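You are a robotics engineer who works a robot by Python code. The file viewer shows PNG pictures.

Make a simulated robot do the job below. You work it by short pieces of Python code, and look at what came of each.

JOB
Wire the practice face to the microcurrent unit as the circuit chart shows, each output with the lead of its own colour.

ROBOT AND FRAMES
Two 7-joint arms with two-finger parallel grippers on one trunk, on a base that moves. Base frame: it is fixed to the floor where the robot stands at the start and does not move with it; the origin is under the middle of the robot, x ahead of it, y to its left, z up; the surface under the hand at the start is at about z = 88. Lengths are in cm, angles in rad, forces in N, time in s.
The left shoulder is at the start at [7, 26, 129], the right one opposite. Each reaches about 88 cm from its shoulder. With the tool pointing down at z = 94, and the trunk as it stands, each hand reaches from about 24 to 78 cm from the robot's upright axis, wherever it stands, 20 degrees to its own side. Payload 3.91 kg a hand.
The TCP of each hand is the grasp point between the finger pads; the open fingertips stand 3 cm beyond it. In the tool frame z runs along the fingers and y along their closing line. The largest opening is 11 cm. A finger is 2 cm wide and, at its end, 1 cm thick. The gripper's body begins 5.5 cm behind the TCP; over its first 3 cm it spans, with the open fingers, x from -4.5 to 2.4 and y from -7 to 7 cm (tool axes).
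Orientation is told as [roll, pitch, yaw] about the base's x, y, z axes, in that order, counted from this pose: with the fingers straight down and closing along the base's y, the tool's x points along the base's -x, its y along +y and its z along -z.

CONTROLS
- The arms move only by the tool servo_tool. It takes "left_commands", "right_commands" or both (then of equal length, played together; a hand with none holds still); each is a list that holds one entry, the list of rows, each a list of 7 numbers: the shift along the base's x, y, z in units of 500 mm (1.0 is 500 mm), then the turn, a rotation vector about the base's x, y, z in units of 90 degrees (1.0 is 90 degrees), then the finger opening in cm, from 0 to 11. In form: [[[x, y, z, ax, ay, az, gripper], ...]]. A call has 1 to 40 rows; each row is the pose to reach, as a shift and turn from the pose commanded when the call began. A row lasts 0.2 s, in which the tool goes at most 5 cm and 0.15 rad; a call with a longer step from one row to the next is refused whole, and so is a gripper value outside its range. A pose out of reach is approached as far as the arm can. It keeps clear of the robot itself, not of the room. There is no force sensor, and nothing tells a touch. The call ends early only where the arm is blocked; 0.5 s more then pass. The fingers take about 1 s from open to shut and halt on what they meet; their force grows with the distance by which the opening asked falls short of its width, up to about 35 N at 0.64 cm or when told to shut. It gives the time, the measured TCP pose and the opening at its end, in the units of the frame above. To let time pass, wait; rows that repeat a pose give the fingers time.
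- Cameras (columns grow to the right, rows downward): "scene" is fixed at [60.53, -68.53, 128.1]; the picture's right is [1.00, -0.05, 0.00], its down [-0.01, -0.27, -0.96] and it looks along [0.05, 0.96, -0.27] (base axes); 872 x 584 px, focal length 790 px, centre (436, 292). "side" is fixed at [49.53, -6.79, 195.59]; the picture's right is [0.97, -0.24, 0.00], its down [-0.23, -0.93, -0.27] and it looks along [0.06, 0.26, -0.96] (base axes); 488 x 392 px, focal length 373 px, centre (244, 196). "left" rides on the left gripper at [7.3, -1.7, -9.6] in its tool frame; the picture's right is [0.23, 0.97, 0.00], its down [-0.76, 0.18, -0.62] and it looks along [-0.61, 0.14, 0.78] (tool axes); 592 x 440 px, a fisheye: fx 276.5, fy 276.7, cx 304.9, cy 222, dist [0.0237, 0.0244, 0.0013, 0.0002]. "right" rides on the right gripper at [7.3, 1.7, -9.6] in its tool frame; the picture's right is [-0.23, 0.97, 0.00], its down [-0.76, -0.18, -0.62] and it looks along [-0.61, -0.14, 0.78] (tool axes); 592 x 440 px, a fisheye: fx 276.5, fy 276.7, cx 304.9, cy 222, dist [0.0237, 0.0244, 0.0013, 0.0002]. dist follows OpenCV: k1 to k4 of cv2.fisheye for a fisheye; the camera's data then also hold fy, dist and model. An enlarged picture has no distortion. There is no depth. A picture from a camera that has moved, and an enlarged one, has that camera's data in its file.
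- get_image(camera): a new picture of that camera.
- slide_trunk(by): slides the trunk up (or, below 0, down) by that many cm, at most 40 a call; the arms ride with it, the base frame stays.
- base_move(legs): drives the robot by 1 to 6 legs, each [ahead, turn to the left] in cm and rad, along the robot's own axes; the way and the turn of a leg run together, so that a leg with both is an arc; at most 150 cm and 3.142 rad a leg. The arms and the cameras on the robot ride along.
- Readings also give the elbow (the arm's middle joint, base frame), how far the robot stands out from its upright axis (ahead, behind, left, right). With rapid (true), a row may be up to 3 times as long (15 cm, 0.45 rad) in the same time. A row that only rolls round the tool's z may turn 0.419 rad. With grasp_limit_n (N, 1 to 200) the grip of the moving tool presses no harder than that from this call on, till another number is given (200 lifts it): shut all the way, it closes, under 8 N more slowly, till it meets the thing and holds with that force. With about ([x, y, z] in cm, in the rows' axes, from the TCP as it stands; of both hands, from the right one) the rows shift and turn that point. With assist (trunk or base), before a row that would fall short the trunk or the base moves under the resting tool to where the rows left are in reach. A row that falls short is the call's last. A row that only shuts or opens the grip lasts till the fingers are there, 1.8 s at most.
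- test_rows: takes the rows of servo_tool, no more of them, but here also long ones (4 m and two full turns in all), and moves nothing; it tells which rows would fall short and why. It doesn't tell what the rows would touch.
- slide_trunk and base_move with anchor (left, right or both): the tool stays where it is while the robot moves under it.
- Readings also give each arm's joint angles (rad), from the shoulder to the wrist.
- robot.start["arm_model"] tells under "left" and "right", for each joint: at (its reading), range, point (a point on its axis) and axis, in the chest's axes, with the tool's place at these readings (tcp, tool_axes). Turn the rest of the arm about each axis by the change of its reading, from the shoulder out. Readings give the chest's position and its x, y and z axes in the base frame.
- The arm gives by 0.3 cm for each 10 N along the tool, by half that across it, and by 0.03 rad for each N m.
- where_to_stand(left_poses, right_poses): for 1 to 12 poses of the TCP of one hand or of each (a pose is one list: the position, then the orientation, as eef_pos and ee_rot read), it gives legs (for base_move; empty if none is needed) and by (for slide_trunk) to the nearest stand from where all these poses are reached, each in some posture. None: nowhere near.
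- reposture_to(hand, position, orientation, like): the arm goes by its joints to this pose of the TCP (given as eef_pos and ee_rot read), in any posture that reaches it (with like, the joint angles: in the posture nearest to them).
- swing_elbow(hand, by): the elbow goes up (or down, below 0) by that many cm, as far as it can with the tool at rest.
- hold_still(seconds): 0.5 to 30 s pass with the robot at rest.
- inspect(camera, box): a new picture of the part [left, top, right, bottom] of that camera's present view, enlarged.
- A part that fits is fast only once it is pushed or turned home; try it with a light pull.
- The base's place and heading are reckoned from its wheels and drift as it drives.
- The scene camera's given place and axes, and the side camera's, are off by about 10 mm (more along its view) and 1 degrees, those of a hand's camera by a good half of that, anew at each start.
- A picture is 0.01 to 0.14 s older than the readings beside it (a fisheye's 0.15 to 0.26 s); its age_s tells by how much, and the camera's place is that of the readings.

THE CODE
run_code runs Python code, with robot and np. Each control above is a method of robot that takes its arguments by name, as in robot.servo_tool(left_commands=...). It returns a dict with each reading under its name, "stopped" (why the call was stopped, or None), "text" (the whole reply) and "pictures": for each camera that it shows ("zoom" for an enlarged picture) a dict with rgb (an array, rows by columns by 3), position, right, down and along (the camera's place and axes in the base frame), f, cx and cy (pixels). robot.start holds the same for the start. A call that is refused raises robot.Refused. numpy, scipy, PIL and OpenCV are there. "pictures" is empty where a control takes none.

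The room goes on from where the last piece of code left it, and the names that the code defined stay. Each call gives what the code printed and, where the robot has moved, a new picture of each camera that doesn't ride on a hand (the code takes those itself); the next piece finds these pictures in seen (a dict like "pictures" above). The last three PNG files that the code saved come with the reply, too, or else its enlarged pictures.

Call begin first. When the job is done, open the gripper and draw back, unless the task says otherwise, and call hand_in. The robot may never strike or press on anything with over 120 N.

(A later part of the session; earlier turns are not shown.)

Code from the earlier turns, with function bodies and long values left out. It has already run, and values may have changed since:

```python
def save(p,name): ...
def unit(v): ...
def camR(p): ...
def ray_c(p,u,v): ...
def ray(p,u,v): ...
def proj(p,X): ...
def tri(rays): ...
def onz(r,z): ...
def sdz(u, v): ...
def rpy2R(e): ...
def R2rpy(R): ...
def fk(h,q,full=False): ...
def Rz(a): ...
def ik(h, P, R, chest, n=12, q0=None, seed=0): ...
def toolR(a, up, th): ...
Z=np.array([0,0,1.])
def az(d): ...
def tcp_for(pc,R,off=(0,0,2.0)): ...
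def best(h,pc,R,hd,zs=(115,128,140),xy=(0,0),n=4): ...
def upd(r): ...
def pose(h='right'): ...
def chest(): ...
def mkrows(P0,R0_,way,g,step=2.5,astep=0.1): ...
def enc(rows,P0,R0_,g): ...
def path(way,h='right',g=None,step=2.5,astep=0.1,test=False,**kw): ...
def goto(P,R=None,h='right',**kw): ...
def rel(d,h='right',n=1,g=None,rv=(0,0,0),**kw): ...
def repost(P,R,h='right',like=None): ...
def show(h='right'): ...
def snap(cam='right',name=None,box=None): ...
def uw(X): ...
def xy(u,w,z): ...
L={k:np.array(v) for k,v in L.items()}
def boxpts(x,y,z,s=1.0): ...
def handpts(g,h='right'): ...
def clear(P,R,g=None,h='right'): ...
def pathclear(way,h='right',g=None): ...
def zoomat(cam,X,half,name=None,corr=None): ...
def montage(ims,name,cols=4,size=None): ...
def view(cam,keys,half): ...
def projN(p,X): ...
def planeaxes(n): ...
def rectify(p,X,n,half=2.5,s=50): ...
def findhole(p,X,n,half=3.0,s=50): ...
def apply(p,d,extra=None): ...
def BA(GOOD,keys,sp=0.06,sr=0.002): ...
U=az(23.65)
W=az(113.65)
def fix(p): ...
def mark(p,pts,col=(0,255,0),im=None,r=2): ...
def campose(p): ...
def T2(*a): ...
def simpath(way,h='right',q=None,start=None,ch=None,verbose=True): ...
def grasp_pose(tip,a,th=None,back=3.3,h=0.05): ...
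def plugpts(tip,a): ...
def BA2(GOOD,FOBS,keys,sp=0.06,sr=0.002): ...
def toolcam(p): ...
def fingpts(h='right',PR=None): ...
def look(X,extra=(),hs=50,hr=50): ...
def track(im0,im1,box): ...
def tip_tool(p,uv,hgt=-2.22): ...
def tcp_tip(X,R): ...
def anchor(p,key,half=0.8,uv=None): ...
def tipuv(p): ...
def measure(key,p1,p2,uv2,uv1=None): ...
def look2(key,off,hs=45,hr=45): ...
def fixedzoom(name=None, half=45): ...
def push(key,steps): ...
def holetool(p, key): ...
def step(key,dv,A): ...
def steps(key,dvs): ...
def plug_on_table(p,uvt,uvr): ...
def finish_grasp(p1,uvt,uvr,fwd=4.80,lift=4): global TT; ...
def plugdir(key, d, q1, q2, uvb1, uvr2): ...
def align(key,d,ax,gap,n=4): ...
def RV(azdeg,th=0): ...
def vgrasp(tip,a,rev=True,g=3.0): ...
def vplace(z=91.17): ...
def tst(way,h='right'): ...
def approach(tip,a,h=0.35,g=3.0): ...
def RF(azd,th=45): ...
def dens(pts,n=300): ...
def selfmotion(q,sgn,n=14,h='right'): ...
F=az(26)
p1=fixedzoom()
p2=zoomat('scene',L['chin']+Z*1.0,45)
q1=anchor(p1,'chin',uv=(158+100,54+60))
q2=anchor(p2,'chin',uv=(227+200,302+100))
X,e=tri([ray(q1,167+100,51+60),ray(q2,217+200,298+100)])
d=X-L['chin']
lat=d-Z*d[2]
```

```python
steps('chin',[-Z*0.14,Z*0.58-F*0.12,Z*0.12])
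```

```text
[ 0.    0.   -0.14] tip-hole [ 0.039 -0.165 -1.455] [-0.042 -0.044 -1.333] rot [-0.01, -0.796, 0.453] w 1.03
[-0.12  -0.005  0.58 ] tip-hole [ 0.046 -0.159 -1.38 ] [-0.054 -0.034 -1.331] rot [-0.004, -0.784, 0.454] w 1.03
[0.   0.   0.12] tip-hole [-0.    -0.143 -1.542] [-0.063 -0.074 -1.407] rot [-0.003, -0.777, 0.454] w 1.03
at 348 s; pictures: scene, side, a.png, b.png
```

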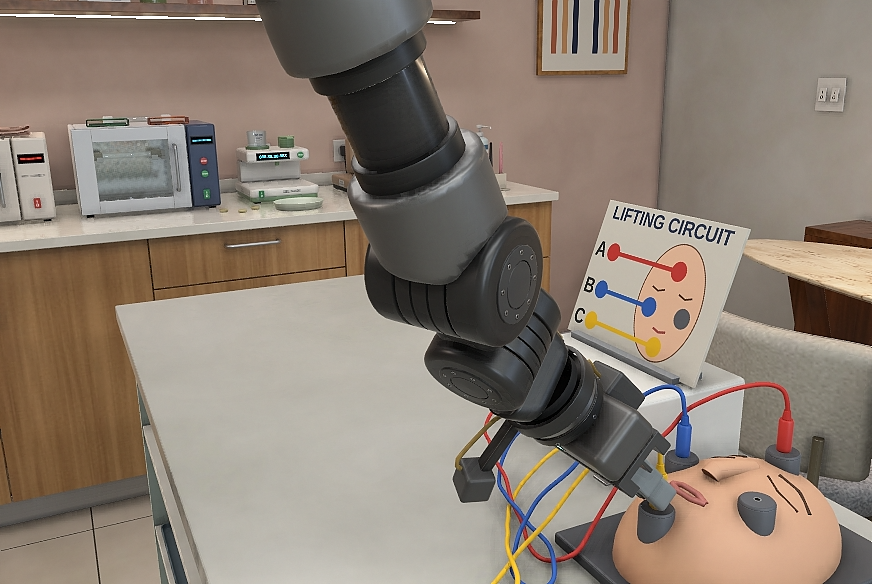

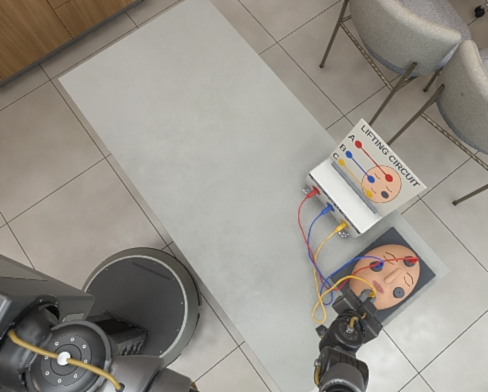

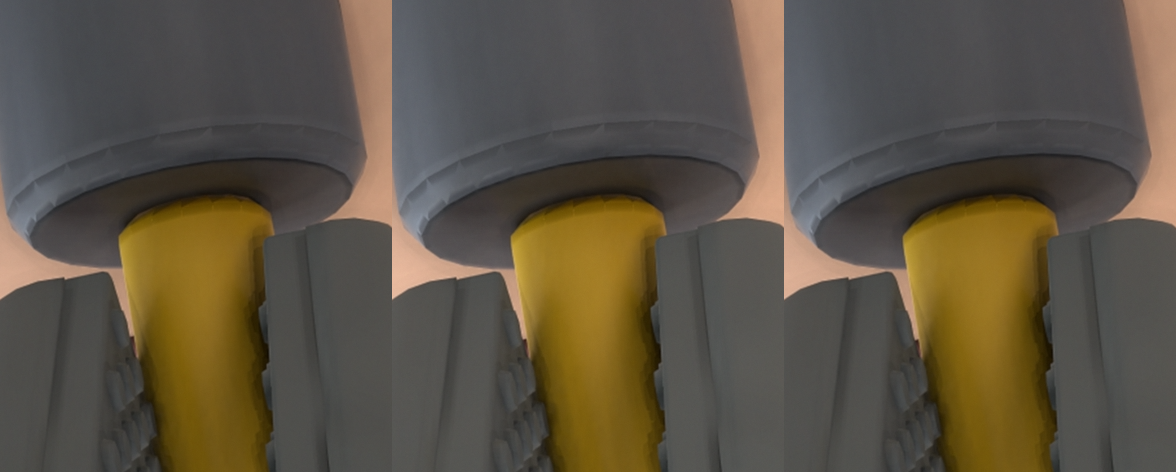

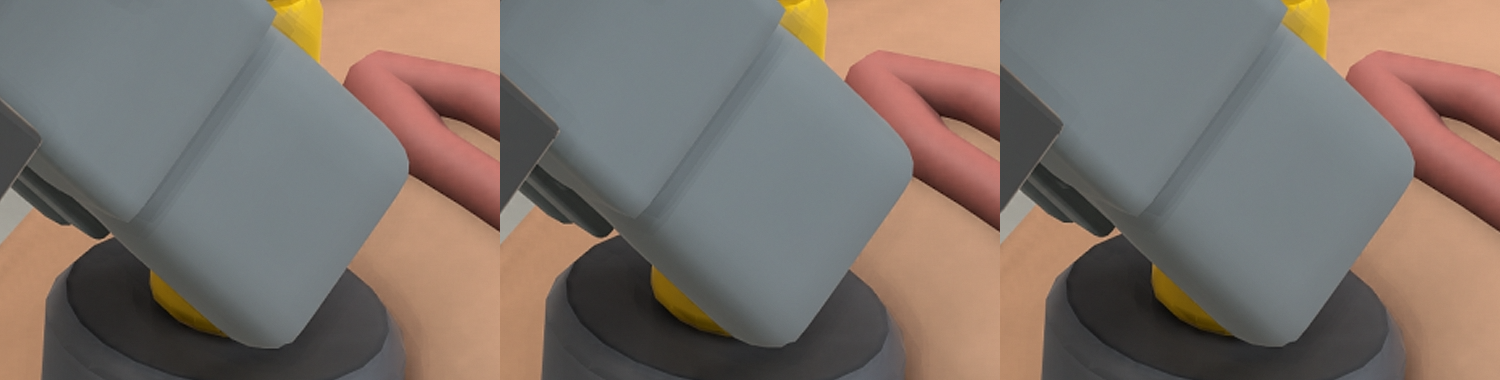

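```python
rel(-Z*0.12,n=2); rel([0,0,0],g=2.4,n=2)
P,R=pose(); rel(-R[:,2]*4,n=5); rel(-R[:,2]*6-W*2.5,n=6); show()
p1=snap('right','a.png')
```

```text
right [ 73.24 -19.17 105.66] [-0.005 -0.781  0.453] w 2.41 q [ 1.154  1.899 -2.159  1.902  0.19  -0.368  1.737] el [49.19, -38.4, 144.29] chest [0.05, 0.05, 141.92] t 353.7
at 354 s; pictures: scene, side, a.png
```

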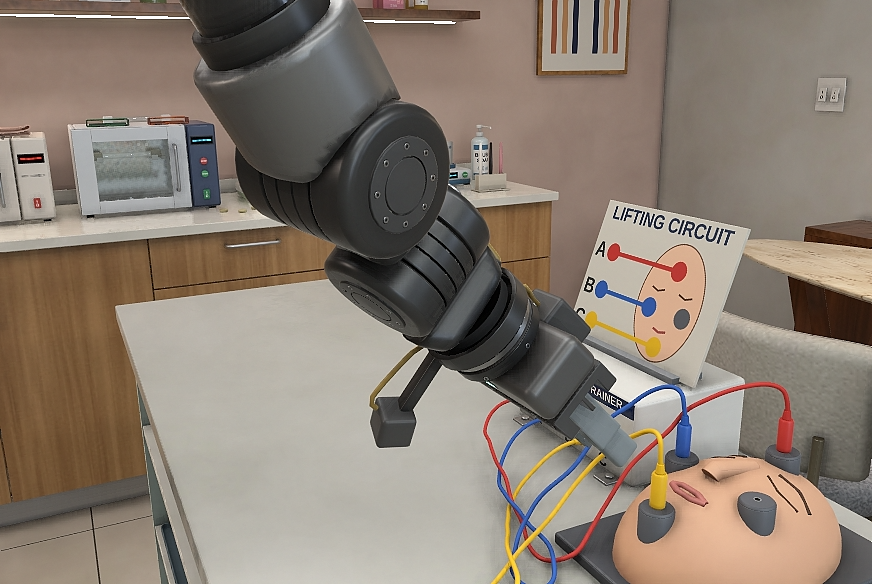

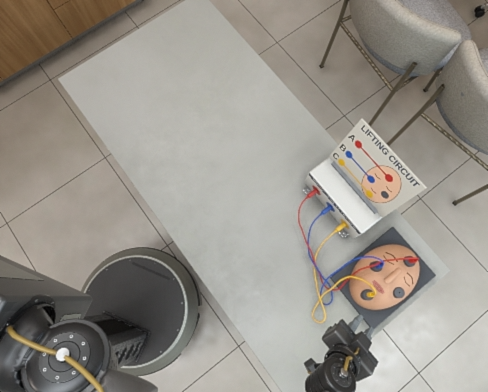

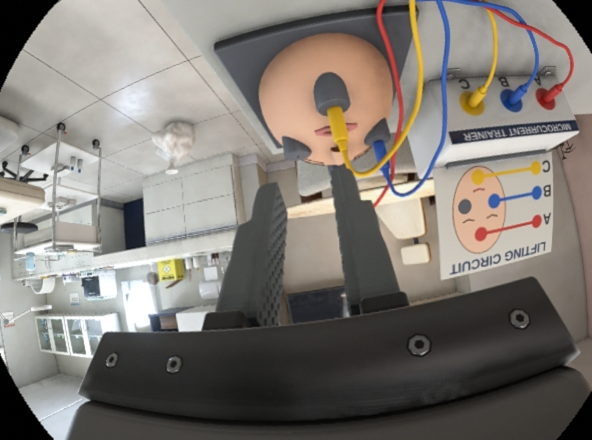

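```python
Wy=[(xy(57,-48,113),RF(26,55)),(xy(52,-30,114),RV(215,0)),((50,25,112),RV(260,0))]
t=tst(Wy); print(t,pathclear(Wy))
if 'every row' in t:
    path(Wy[:1]); path(Wy[1:],g=11.0); upd(robot.hold_still(seconds=4)); show()
    zoomat('scene',L['B']-U*1.5,70,'a.png'); snap('scene','b.png',[620,400,830,545]); snap('side','c.png',[270,170,460,335])
```

```text
right hand would fall short: row 16 (row 16: joint 1, 2 at its end (1 is at the shoulder); short by 2.9 cm and 0.07 rad; another posture of the arm reaches the last pose; with assist the robot looks for a place from which the rows are in reach) (16 rows) {'fing': (8.1, 'face'), 'body': (16.0, 'face'), 'cam': (19.5, 'table')}
at 354 s; pictures: scene, side
```

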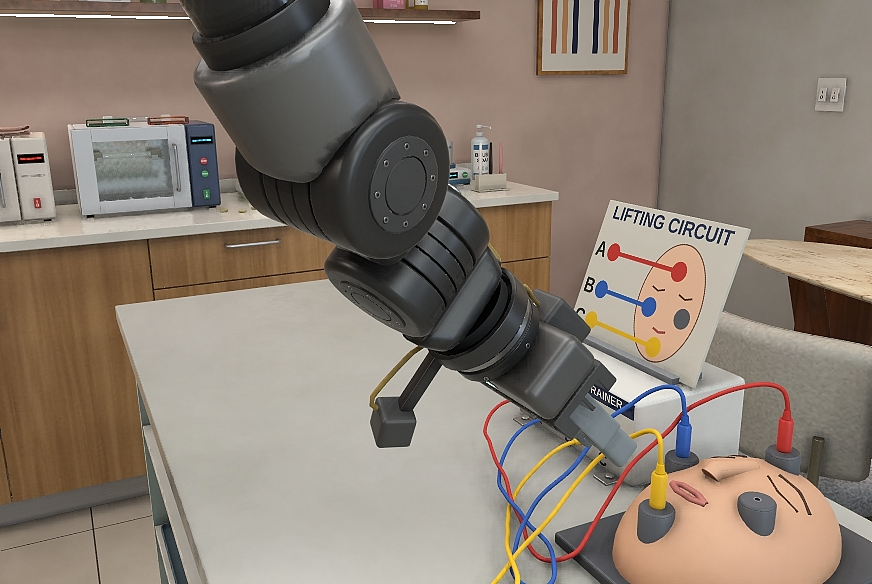

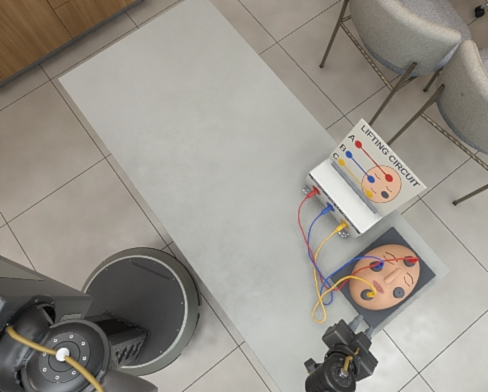

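```python
path([(xy(57,-48,113),RF(26,55))]); show()
for Wy in ([(xy(52,-38,113),RV(210,0)),(xy(50,-12,110),RV(225,0))],[(xy(52,-38,114),RV(210,0)),(xy(48,-25,114),RV(215,0))],[(xy(50,-44,118),RV(210,0))]):
    t=tst(Wy); print(t,pathclear(Wy,g=11))
    if 'every row' in t:
        path(Wy,g=11.0); break
upd(robot.hold_still(seconds=4)); show()
zoomat('scene',L['B']-U*1.5,70,'a.png'); snap('scene','b.png',[620,400,830,545]); snap('side','c.png',[270,170,460,335])
```

```text
right [ 71.72 -21.17 112.99] [-0.002 -0.611  0.454] w 2.41 q [ 1.019  2.082 -1.717  2.018 -0.314 -0.246  1.895] el [45.24, -40.66, 149.77] chest [0.09, 0.05, 141.92] t 355.2
every row is in reach (12 rows) {'fing': (14.1, 'face'), 'body': (21.7, 'face'), 'cam': (26.4, 'face')}
right [ 50.6    9.2  110.23] [-0.004 -0.002  0.789] w 10.99 q [-1.044  2.375  0.443  2.314 -0.77  -0.164  2.99 ] el [60.97, -3.41, 153.74] chest [0.06, 0.02, 141.93] t 364.4
at 364 s; pictures: scene, side, a.png, b.png, c.png
```

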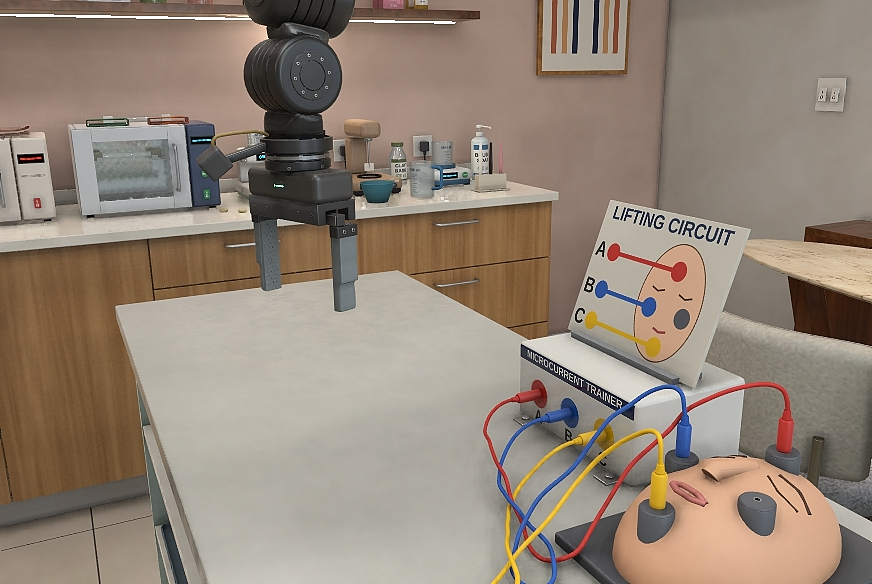

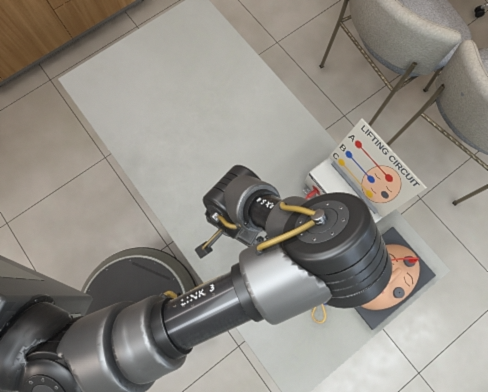

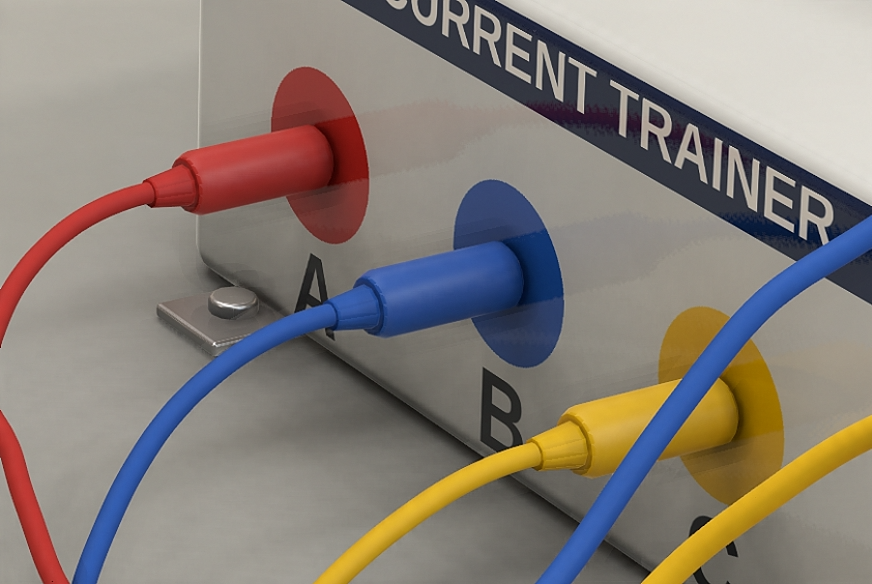

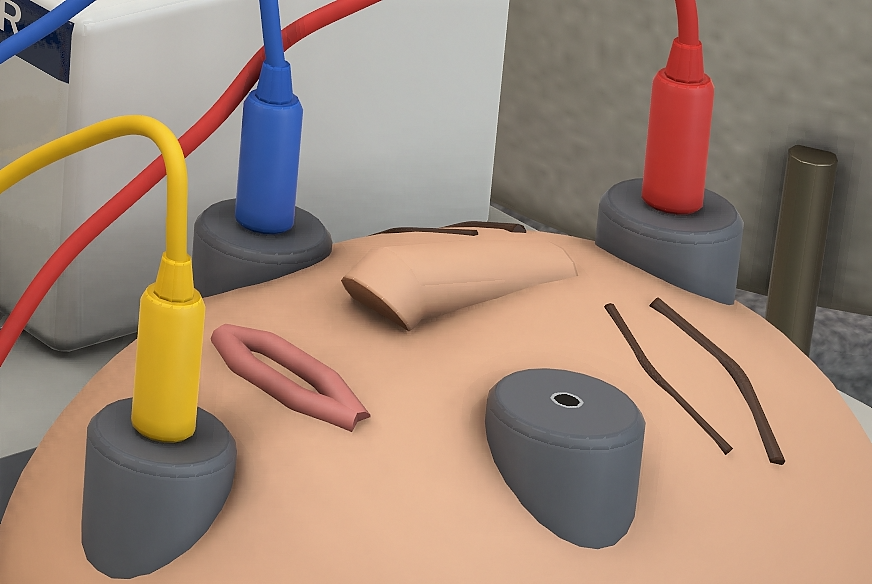

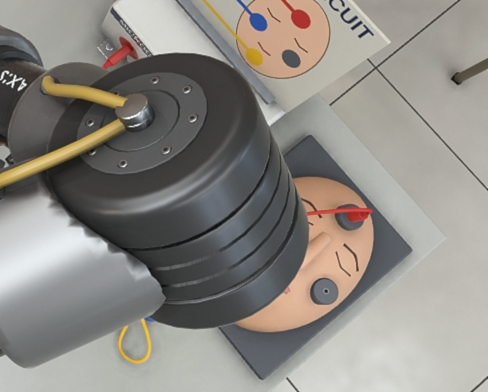

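Request:
hand_in()

```text
Handed in.
```

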